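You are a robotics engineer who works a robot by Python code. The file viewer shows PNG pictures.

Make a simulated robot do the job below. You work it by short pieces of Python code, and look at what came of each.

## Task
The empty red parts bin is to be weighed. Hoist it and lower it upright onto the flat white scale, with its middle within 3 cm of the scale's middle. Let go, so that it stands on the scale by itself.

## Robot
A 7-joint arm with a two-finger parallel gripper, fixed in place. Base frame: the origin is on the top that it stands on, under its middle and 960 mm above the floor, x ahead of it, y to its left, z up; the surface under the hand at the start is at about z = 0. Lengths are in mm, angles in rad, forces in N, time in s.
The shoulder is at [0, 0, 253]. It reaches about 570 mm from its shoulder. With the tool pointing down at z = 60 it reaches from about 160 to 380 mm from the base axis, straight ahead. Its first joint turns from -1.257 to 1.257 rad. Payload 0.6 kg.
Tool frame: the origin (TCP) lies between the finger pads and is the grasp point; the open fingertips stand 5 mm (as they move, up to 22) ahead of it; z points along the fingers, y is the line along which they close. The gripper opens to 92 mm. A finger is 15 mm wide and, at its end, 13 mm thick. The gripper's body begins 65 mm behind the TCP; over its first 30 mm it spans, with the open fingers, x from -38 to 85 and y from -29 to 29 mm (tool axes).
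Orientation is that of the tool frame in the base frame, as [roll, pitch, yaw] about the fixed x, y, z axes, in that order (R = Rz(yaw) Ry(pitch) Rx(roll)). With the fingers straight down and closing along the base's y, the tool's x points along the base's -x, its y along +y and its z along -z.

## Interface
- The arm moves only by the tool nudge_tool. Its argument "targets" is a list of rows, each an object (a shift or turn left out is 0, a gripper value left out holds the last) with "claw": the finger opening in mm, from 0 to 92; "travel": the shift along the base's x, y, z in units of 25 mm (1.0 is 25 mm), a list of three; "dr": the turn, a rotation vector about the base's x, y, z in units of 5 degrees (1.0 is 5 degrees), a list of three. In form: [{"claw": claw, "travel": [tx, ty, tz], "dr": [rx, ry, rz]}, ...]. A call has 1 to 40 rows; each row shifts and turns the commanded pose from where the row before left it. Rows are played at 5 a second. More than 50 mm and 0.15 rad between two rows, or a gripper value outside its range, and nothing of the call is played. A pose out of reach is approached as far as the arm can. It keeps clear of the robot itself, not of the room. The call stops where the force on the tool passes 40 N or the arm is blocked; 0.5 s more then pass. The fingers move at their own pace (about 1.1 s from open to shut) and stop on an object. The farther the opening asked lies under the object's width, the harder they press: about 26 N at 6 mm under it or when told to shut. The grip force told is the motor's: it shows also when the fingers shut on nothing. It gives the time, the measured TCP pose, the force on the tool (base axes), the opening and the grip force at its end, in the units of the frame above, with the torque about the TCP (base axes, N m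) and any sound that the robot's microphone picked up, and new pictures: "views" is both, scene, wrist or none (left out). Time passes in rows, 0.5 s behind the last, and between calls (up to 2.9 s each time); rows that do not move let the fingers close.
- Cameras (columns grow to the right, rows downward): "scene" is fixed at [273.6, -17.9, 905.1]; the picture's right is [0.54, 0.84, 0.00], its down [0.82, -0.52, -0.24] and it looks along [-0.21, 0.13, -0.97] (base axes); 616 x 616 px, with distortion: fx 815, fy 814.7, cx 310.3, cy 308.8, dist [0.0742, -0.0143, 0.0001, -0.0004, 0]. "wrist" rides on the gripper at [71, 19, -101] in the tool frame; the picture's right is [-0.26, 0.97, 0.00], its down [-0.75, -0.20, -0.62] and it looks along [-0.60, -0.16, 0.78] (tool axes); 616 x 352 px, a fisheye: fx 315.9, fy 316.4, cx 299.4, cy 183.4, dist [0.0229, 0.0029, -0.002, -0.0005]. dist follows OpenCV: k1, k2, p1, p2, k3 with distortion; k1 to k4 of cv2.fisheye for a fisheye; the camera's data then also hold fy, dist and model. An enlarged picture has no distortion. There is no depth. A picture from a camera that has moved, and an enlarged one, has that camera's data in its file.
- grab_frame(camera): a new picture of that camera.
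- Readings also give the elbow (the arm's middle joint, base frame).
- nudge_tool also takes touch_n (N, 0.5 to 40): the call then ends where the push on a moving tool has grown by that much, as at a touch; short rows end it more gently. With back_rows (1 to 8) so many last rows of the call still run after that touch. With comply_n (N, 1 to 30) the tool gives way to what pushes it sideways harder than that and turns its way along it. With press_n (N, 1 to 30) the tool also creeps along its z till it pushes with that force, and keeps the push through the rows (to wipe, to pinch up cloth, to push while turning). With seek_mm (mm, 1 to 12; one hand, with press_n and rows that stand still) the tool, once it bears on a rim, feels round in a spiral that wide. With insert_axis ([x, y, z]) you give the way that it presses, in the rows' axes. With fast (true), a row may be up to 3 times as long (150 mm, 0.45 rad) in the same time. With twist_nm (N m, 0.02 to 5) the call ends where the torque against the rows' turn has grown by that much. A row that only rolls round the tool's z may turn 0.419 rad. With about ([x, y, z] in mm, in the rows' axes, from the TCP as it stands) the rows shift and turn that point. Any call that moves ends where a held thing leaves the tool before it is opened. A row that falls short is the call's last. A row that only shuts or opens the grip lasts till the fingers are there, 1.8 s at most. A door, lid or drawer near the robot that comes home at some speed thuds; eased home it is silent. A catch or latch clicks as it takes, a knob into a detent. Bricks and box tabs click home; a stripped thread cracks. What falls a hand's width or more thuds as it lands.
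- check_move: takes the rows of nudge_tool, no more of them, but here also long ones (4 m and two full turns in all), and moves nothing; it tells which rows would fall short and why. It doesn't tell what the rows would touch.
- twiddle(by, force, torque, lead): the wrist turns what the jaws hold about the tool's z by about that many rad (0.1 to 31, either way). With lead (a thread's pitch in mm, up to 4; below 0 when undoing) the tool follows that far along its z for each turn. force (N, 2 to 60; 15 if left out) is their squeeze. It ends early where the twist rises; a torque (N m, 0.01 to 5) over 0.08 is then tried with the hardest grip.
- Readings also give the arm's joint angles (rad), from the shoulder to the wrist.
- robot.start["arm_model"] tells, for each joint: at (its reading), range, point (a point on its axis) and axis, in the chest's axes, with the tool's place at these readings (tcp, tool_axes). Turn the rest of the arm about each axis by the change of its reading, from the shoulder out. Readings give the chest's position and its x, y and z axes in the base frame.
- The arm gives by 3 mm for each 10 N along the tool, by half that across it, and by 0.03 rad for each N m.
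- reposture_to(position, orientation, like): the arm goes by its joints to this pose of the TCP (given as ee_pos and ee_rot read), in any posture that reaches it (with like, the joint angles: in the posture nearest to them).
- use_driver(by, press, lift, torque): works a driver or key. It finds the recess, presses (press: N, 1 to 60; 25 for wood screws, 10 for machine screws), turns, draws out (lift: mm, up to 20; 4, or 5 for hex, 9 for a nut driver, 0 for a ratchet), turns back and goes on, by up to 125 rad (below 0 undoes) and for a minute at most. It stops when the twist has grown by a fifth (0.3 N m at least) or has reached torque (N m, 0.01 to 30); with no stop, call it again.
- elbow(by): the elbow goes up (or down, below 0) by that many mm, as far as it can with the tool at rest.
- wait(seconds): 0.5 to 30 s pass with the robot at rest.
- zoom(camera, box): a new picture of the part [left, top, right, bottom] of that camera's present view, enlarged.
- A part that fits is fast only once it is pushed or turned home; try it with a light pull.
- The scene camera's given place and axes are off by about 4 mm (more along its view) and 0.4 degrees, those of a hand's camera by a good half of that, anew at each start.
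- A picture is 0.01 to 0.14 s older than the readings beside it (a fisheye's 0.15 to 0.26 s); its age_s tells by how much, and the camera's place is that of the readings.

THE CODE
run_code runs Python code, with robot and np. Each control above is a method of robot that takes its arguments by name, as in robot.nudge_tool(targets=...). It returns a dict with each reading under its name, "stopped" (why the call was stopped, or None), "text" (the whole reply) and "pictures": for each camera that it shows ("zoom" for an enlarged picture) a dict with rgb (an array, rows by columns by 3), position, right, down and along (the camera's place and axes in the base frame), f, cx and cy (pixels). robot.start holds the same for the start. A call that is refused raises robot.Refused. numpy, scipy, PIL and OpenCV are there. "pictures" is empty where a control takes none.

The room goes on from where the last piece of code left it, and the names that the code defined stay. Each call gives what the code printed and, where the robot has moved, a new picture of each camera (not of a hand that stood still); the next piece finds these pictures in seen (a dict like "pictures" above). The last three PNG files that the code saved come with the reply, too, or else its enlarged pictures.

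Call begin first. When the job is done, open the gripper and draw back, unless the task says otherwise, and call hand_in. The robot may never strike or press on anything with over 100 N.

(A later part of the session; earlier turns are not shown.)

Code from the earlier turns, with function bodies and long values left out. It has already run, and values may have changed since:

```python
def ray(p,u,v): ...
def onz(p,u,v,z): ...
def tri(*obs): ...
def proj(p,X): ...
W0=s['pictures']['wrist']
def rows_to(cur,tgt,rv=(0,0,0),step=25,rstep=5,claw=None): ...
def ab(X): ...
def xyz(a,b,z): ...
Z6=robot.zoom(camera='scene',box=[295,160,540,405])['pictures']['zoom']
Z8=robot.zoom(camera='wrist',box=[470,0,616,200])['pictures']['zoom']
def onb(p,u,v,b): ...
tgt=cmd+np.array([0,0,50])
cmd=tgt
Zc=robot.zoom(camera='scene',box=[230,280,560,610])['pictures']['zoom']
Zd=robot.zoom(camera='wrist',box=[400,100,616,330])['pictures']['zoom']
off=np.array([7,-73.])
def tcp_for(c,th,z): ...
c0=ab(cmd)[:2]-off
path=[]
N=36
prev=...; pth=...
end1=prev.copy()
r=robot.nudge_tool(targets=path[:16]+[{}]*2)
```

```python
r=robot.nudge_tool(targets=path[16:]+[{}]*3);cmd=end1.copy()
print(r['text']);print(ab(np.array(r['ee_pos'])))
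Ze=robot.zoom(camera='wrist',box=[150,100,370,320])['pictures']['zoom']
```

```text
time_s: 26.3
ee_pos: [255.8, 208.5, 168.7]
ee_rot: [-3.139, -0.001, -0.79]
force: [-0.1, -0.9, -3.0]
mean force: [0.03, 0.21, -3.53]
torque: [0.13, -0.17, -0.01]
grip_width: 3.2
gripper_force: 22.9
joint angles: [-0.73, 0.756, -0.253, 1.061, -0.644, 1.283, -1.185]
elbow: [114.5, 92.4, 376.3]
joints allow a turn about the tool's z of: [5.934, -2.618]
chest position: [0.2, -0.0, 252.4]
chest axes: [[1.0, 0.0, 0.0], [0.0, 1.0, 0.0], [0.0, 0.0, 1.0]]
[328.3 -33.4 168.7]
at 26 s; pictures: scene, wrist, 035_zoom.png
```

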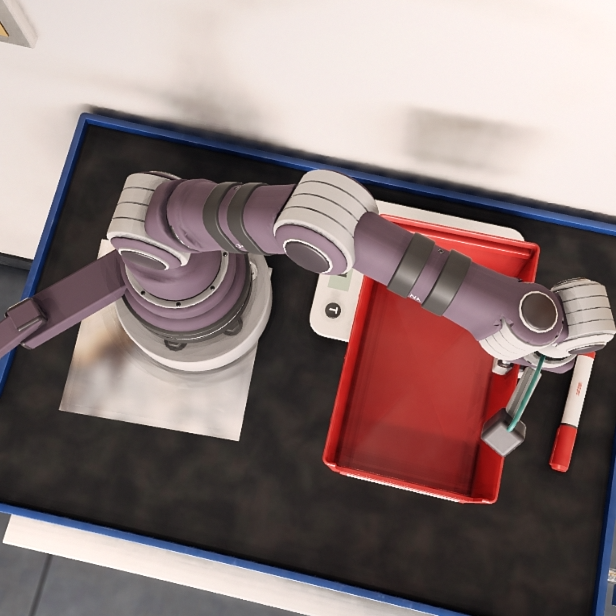

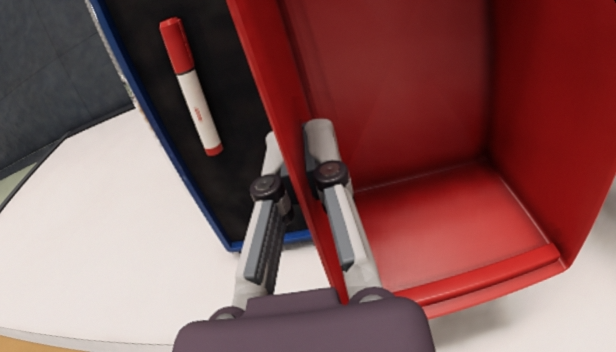

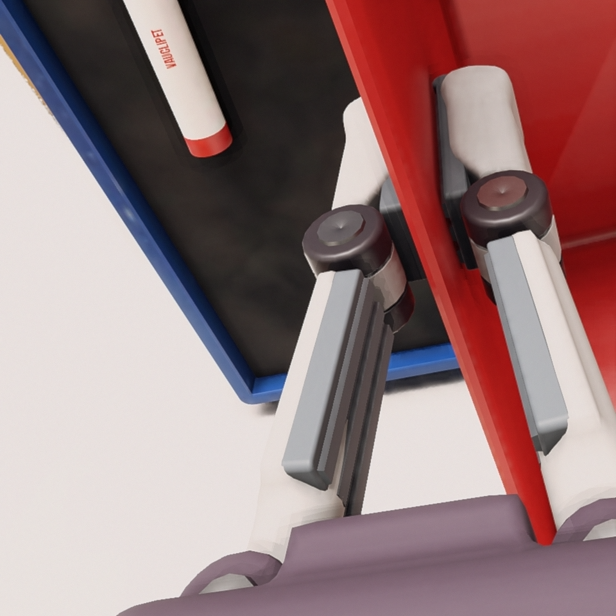

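```python
X,res=tri((W0,400+580/5,247/5),(Z8,324,573),(Ze,246,404));print('rail outer corner',ab(X),res)
print('rail inner top',[ab(onz(Ze,u,v,X[2])) for u,v in [(254,392),(440,361)]])
print('rail inner bottom',[ab(onz(Ze,u,v,-3)) for u,v in [(254,378),(440,347)]])
S5=seen['scene']
print('bin corners',[ab(onz(S5,u,v,z)) for u,v,z in [(539,245,189),(495,502,189),(323,461,186)]])
tgt=xyz(325,58,170)
r=robot.nudge_tool(targets=rows_to(cmd,tgt,step=6)+[{}]*3);cmd=tgt
print(r['text']);print(ab(np.array(r['ee_pos'])))
```

```text
rail outer corner [487.1 188.9  10. ] [0.20134701115459108, 2.6154382498840727, 2.4744170096991667]
rail inner top [array([478.5, 177.4,  10. ]), array([380.2, 179.7,  10. ])]
rail inner bottom [array([482.4, 180.9,  -3. ]), array([381.1, 183.6,  -3. ])]
bin corners [array([333.1,  74.8, 189. ]), array([ 331.4, -160.9,  189. ]), array([ 181.7, -159.8,  186. ])]
time_s: 30.2
ee_pos: [188.3, 270.9, 169.1]
ee_rot: [-3.139, -0.001, -0.79]
force: [0.1, -0.8, -2.6]
mean force: [-0.37, 0.13, -3.03]
torque: [0.14, -0.19, 0.05]
grip_width: 3.2
gripper_force: 23.7
joint angles: [-1.005, 0.738, -0.209, 1.087, -0.52, 1.288, -1.0]
elbow: [79.4, 120.7, 376.8]
joints allow a turn about the tool's z of: [5.76, -2.967]
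chest position: [0.2, -0.0, 252.4]
chest axes: [[1.0, 0.0, 0.0], [0.0, 1.0, 0.0], [0.0, 0.0, 1.0]]
[324.7  58.4 169.1]
at 30 s; pictures: scene, wrist
```

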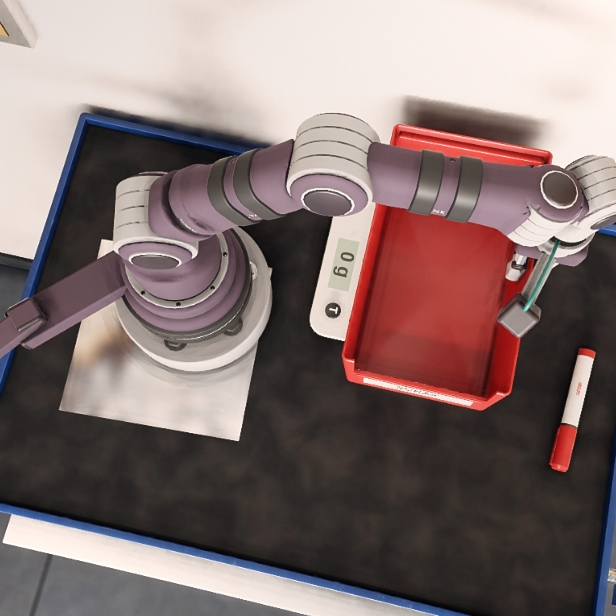

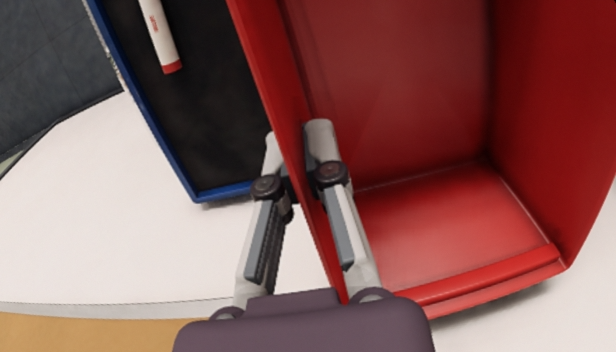

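```python
S6=seen['scene']
for z in (14,18):
    print(z,'scale edges',[ab(onz(Z6,u,v,z)) for u,v in [(70,260),(350,128),(555,360)]], ab(onz(S6,335,340,z)))
tgt=xyz(323,65,138)
r=robot.nudge_tool(targets=rows_to(cmd,tgt,step=3)+[{}]*3,touch_n=3);cmd=tgt
print(r['text']);print(ab(np.array(r['ee_pos'])))
Zf=robot.zoom(camera='scene',box=[290,110,600,420])['pictures']['zoom']
```

```text
14 scale edges [array([133.5,  67.8,  14. ]), array([245.9, 158.4,  14. ]), array([355.9,  69.7,  14. ])] [166.4 -16.2  14. ]
18 scale edges [array([133.7,  66.6,  18. ]), array([245.6, 156.7,  18. ]), array([355.1,  68.4,  18. ])] [166.5 -17.1  18. ]
time_s: 33.2
ee_pos: [182.8, 274.2, 139.2]
ee_rot: [-3.139, -0.001, -0.79]
force: [0.2, -0.5, -3.1]
mean force: [0.27, 0.47, -3.46]
torque: [0.15, -0.15, -0.02]
grip_width: 3.2
gripper_force: 23.4
joint angles: [-1.08, 0.784, -0.288, 1.185, -0.501, 1.145, -1.018]
elbow: [74.6, 129.2, 370.4]
joints allow a turn about the tool's z of: [5.411, -2.793]
chest position: [0.2, -0.0, 252.4]
chest axes: [[1.0, 0.0, 0.0], [0.0, 1.0, 0.0], [0.0, 0.0, 1.0]]
[323.1  64.6 139.2]
at 33 s; pictures: scene, wrist, 040_zoom.png
```

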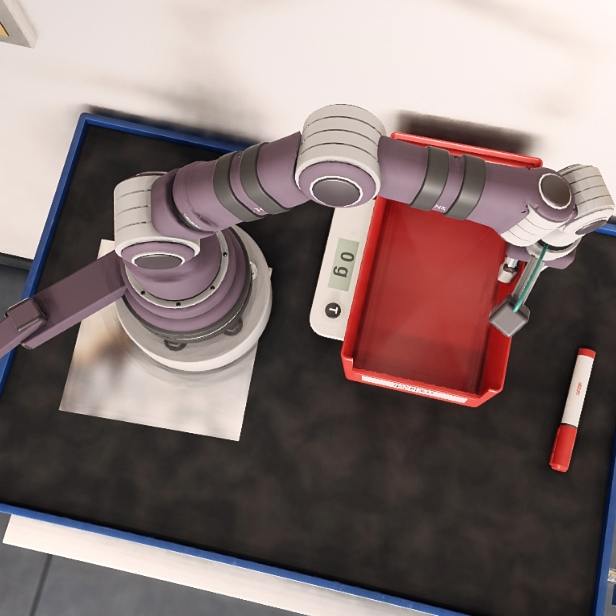

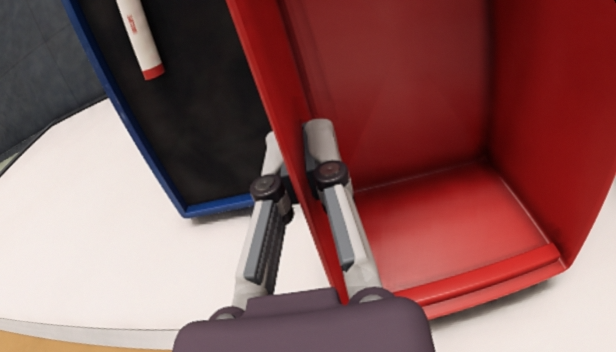

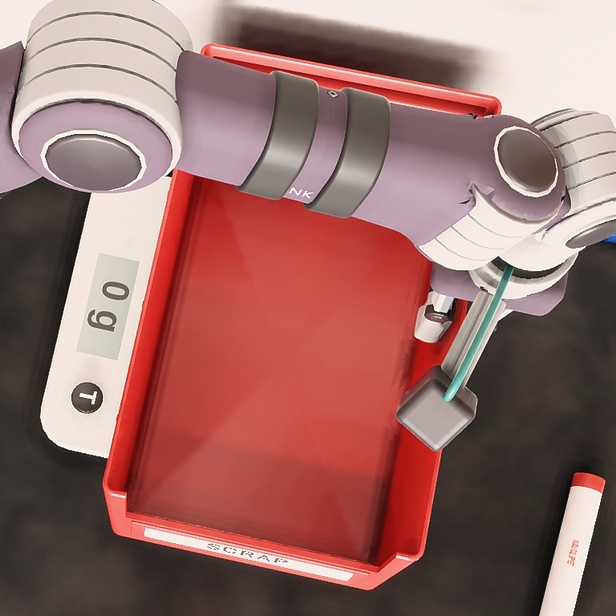

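```python
cs=[ab(onz(Zf,u,v,z)) for u,v,z in [(203,43,157),(501,97,160),(422,558,160),(102,488,157)]]
print(cs,np.mean(cs,0))
tgt=xyz(323,65,112)
r=robot.nudge_tool(targets=rows_to(cmd,tgt,step=1),touch_n=2)
print(r['text']);print(ab(np.array(r['ee_pos'])))
r=robot.wait(seconds=1);print(r['text'])
```

```text
[array([178.6, 173.1, 157. ]), array([328.5, 175.3, 160. ]), array([327.8, -60.6, 160. ]), array([176.8, -60.2, 157. ])] [252.9  56.9 158.5]
time_s: 37.3
ee_pos: [181.2, 273.9, 122.7]
ee_rot: [3.135, 0.002, -0.79]
force: [-0.4, -0.1, -2.9]
torque: [0.01, -0.11, -0.02]
grip_width: 3.2
gripper_force: 23.8
joint angles: [-1.089, 0.82, -0.302, 1.211, -0.494, 1.089, -1.028]
elbow: [77.6, 130.6, 368.7]
joints allow a turn about the tool's z of: [5.411, -2.618]
chest position: [0.2, -0.0, 252.4]
chest axes: [[1.0, 0.0, 0.0], [0.0, 1.0, 0.0], [0.0, 0.0, 1.0]]
stopped in row 18: the force on the tool changed by as much as was asked; the commanded pose now lies on the row's line, as far along as the tool got
[321.8  65.5 122.7]
time_s: 38.3
ee_pos: [181.3, 274.0, 122.8]
ee_rot: [3.135, 0.002, -0.789]
force: [0.7, 0.7, -3.0]
mean force: [-0.07, -0.18, -2.54]
torque: [0.07, -0.05, -0.02]
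grip_width: 3.2
gripper_force: 23.5
joint angles: [-1.089, 0.82, -0.302, 1.211, -0.494, 1.089, -1.028]
elbow: [77.6, 130.6, 368.7]
chest position: [0.2, -0.0, 252.4]
chest axes: [[1.0, 0.0, 0.0], [0.0, 1.0, 0.0], [0.0, 0.0, 1.0]]
at 38 s; pictures: scene, wrist
```

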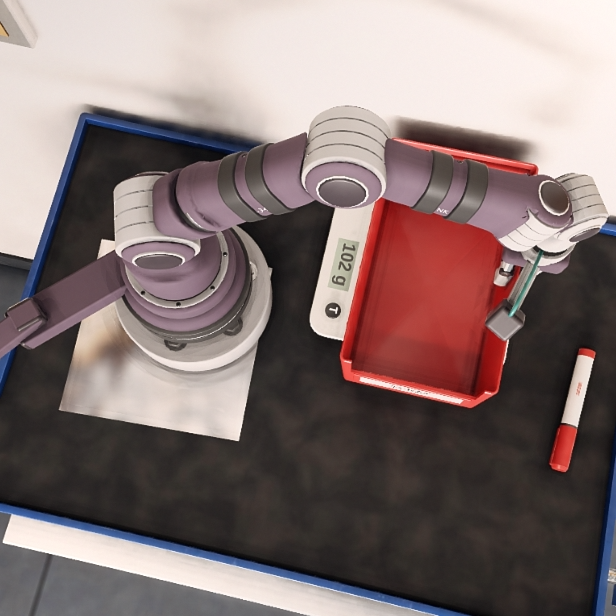

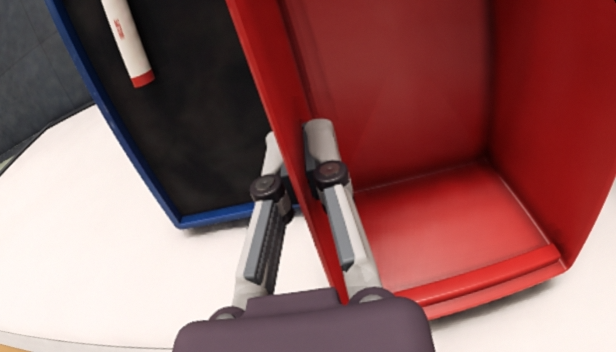

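```python
for i in range(8):
    r=robot.nudge_tool(targets=[{'travel':[0,0,-1/25]},{},{},{},{},{}])
    print(ab(np.array(r['ee_pos'])),r['mean force'],r['torque'],r['stopped'])
    if r['mean force'][2]>-0.5: break
```

```text
[322.1  67.2 121.5] [0.34, 0.17, -1.32] [0.01, 0.08, 0.06] None
[323.9  63.9 118.5] [-0.07, 0.12, -1.38] [0.0, 0.07, -0.05] None
[322.9  64.8 118.8] [0.37, 0.21, -1.37] [0.06, 0.05, -0.02] None
[322.9  64.8 118.4] [0.3, 0.19, -1.46] [0.1, 0.11, -0.02] None
[321.9  66.  117.2] [0.38, 0.11, -1.2] [-0.06, -0.03, 0.03] None
[322.1  65.3 116.2] [0.62, 0.54, -1.18] [0.01, -0.02, 0.01] None
[322.1  65.3 116.2] [-0.08, 0.03, 2.86] [-0.16, -0.17, 0.03] None
at 47 s; pictures: scene, wrist
```

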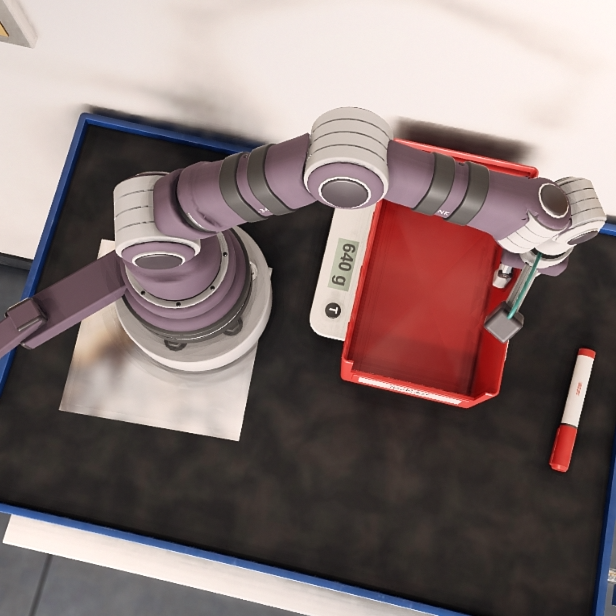

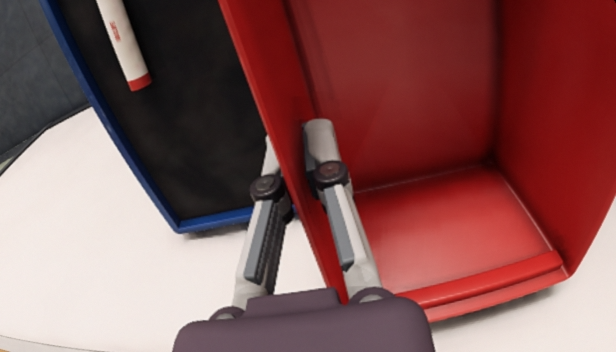

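```python
r=robot.nudge_tool(targets=[{'claw':10},{'claw':20},{'claw':36},{},{},{}])
print(r['text'])
cur=np.array(r['ee_pos'])
r=robot.nudge_tool(targets=rows_to(cur,cur+np.array([0,0,90]),step=6)+[{}]*3,touch_n=4)
print(r['text']);print(ab(np.array(r['ee_pos'])))
```

```text
time_s: 49.9
ee_pos: [181.7, 273.9, 116.5]
ee_rot: [3.136, 0.003, -0.789]
force: [-0.3, -0.9, -0.6]
mean force: [-0.24, -0.08, -0.01]
torque: [-0.01, -0.01, -0.03]
grip_width: 35.6
gripper_force: 0.1
joint angles: [-1.093, 0.834, -0.307, 1.216, -0.492, 1.072, -1.033]
elbow: [78.6, 136.5, 365.4]
joints allow a turn about the tool's z of: [5.411, -2.618]
chest position: [0.2, -0.0, 252.4]
chest axes: [[1.0, 0.0, 0.0], [0.0, 1.0, 0.0], [0.0, 0.0, 1.0]]
time_s: 54.3
ee_pos: [179.8, 274.3, 204.7]
ee_rot: [-3.14, 0.003, -0.79]
force: [-0.4, -0.1, -0.2]
mean force: [0.13, -0.12, -0.42]
torque: [-0.01, 0.02, -0.04]
grip_width: 35.6
gripper_force: 0.0
joint angles: [-0.951, 0.71, -0.063, 0.941, -0.487, 1.477, -0.963]
elbow: [83.2, 113.0, 382.6]
joints allow a turn about the tool's z of: [5.585, -2.793]
chest position: [0.2, -0.0, 252.4]
chest axes: [[1.0, 0.0, 0.0], [0.0, 1.0, 0.0], [0.0, 0.0, 1.0]]
[321.1  66.8 204.7]
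at 54 s; pictures: scene, wrist
```

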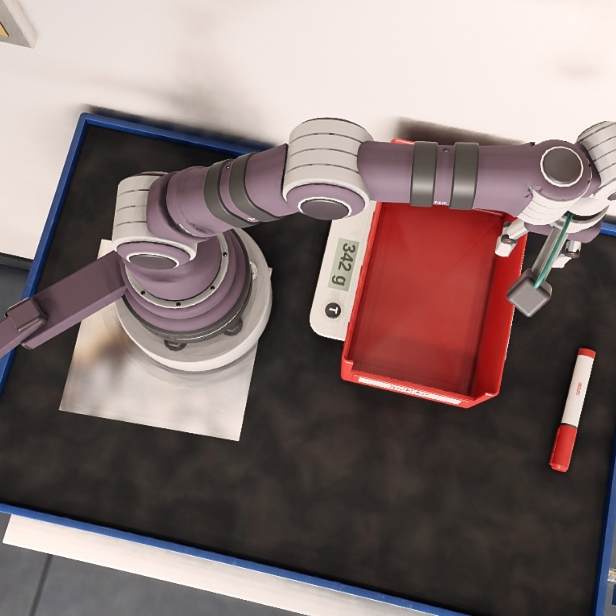

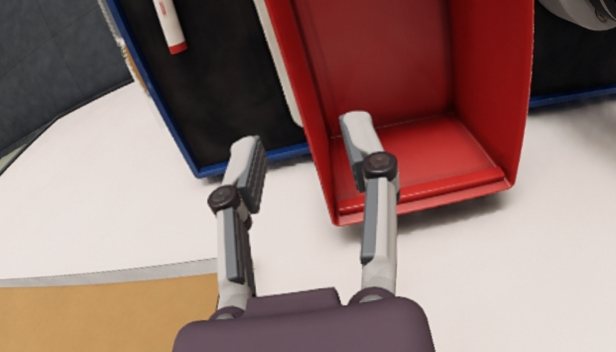

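```python
W7=seen['wrist']
cur=np.array(r['ee_pos'])
mid=xyz(290,20,250);tgt=xyz(215,-170,270)
rows=rows_to(cur,mid,step=12)+rows_to(mid,tgt,step=12,claw=92)+[{}]*3
print(robot.check_move(targets=rows)['text'])
r=robot.nudge_tool(targets=rows);print(r['text'])
Zg=robot.zoom(camera='scene',box=[280,120,580,420])['pictures']['zoom']
Zh=robot.zoom(camera='wrist',box=[200,80,440,320])['pictures']['zoom']
```

```text
every row is in reach
time_s: 60.0
ee_pos: [273.4, 31.4, 269.2]
ee_rot: [-3.141, 0.0, -0.787]
force: [-0.2, 0.5, 0.2]
mean force: [0.08, -0.42, -0.54]
torque: [0.02, 0.0, -0.04]
grip_width: 92.2
gripper_force: 0.1
joint angles: [0.108, 0.438, 0.173, 1.063, -0.759, 1.676, -1.548]
elbow: [100.4, -8.1, 416.5]
joints allow a turn about the tool's z of: [6.283, -2.094]
chest position: [0.2, -0.0, 252.4]
chest axes: [[1.0, 0.0, 0.0], [0.0, 1.0, 0.0], [0.0, 0.0, 1.0]]
at 60 s; pictures: scene, wrist, 058_zoom.png, 059_zoom.png
```

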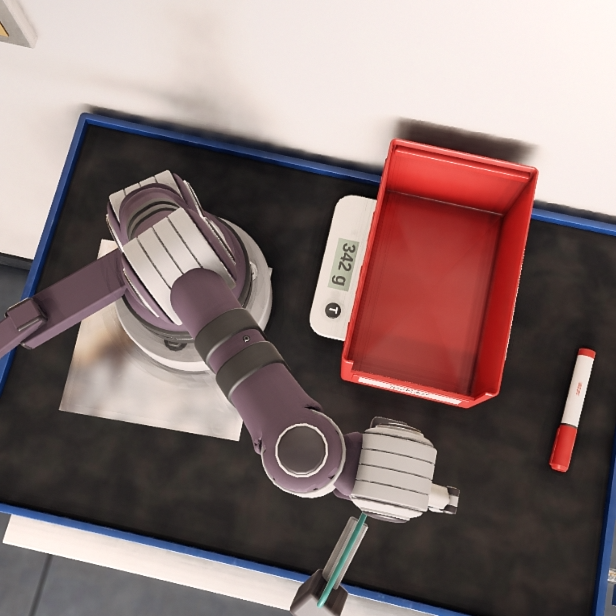

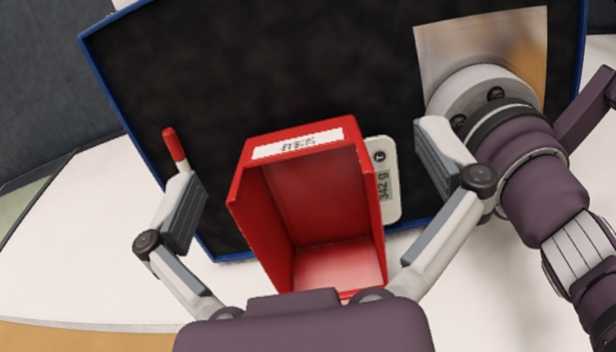

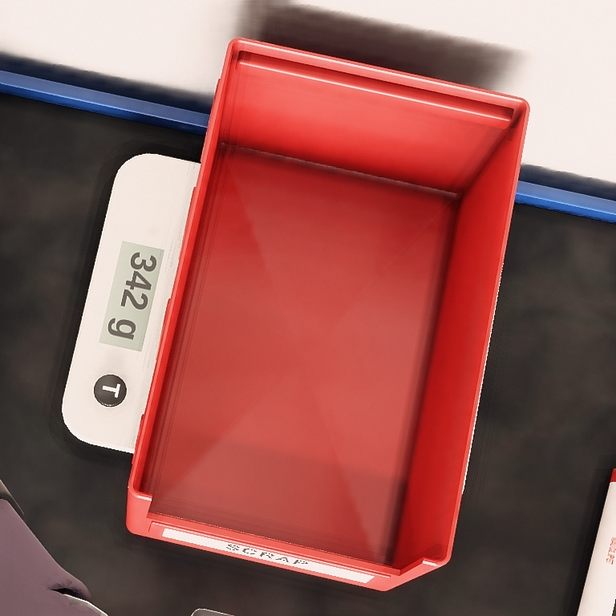

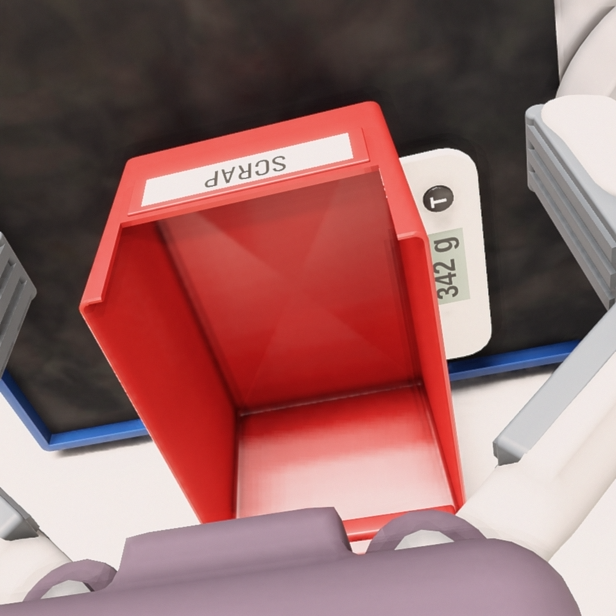

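```python
print(ab(tri((Zg,448,562),(Zh,81,305))[0]),ab(tri((Zg,128,490),(Zh,425,234))[0]),ab(tri((Zg,110,390),(Zh,438,199))[0]))
cs=np.array([ab(onz(Zg,u,v,137)) for u,v in [(231,37),(529,100),(448,562),(128,490)]]);print(cs,cs.mean(0))
sc=np.array([(133.6+355.5)/2,(157.5-16.7)/2]);print(sc,cs.mean(0)[:2]-sc,np.linalg.norm(cs.mean(0)[:2]-sc))
fl=np.array([ab(onz(Zg,u,v,19)) for u,v in [(222,147),(459,197)]]);print(fl)
print('bottom front',[ab(onz(Zg,u,v,17)) for u,v in [(128,531),(385,590)]])
```

```text
[327.3 -57.5 133.3] [176.3 -59.8 139.7] [154.2  16.1  14.5]
[[180.4 176.4 137. ]
 [330.5 175.4 137. ]
 [329.1 -59.6 137. ]
 [178.4 -59.  137. ]] [254.6  58.3 137. ]
[244.6  70.4] [ 10.1 -12.1] 15.712199267998376
[[188.6 167.7  19. ]
 [324.1 167.4  19. ]]
bottom front [array([182.7, -57.7,  17. ]), array([322.2, -58.8,  17. ])]
at 60 s; pictures: none, as the robot has not moved
```

Request:
hand_in()

```text
Handed in.
```

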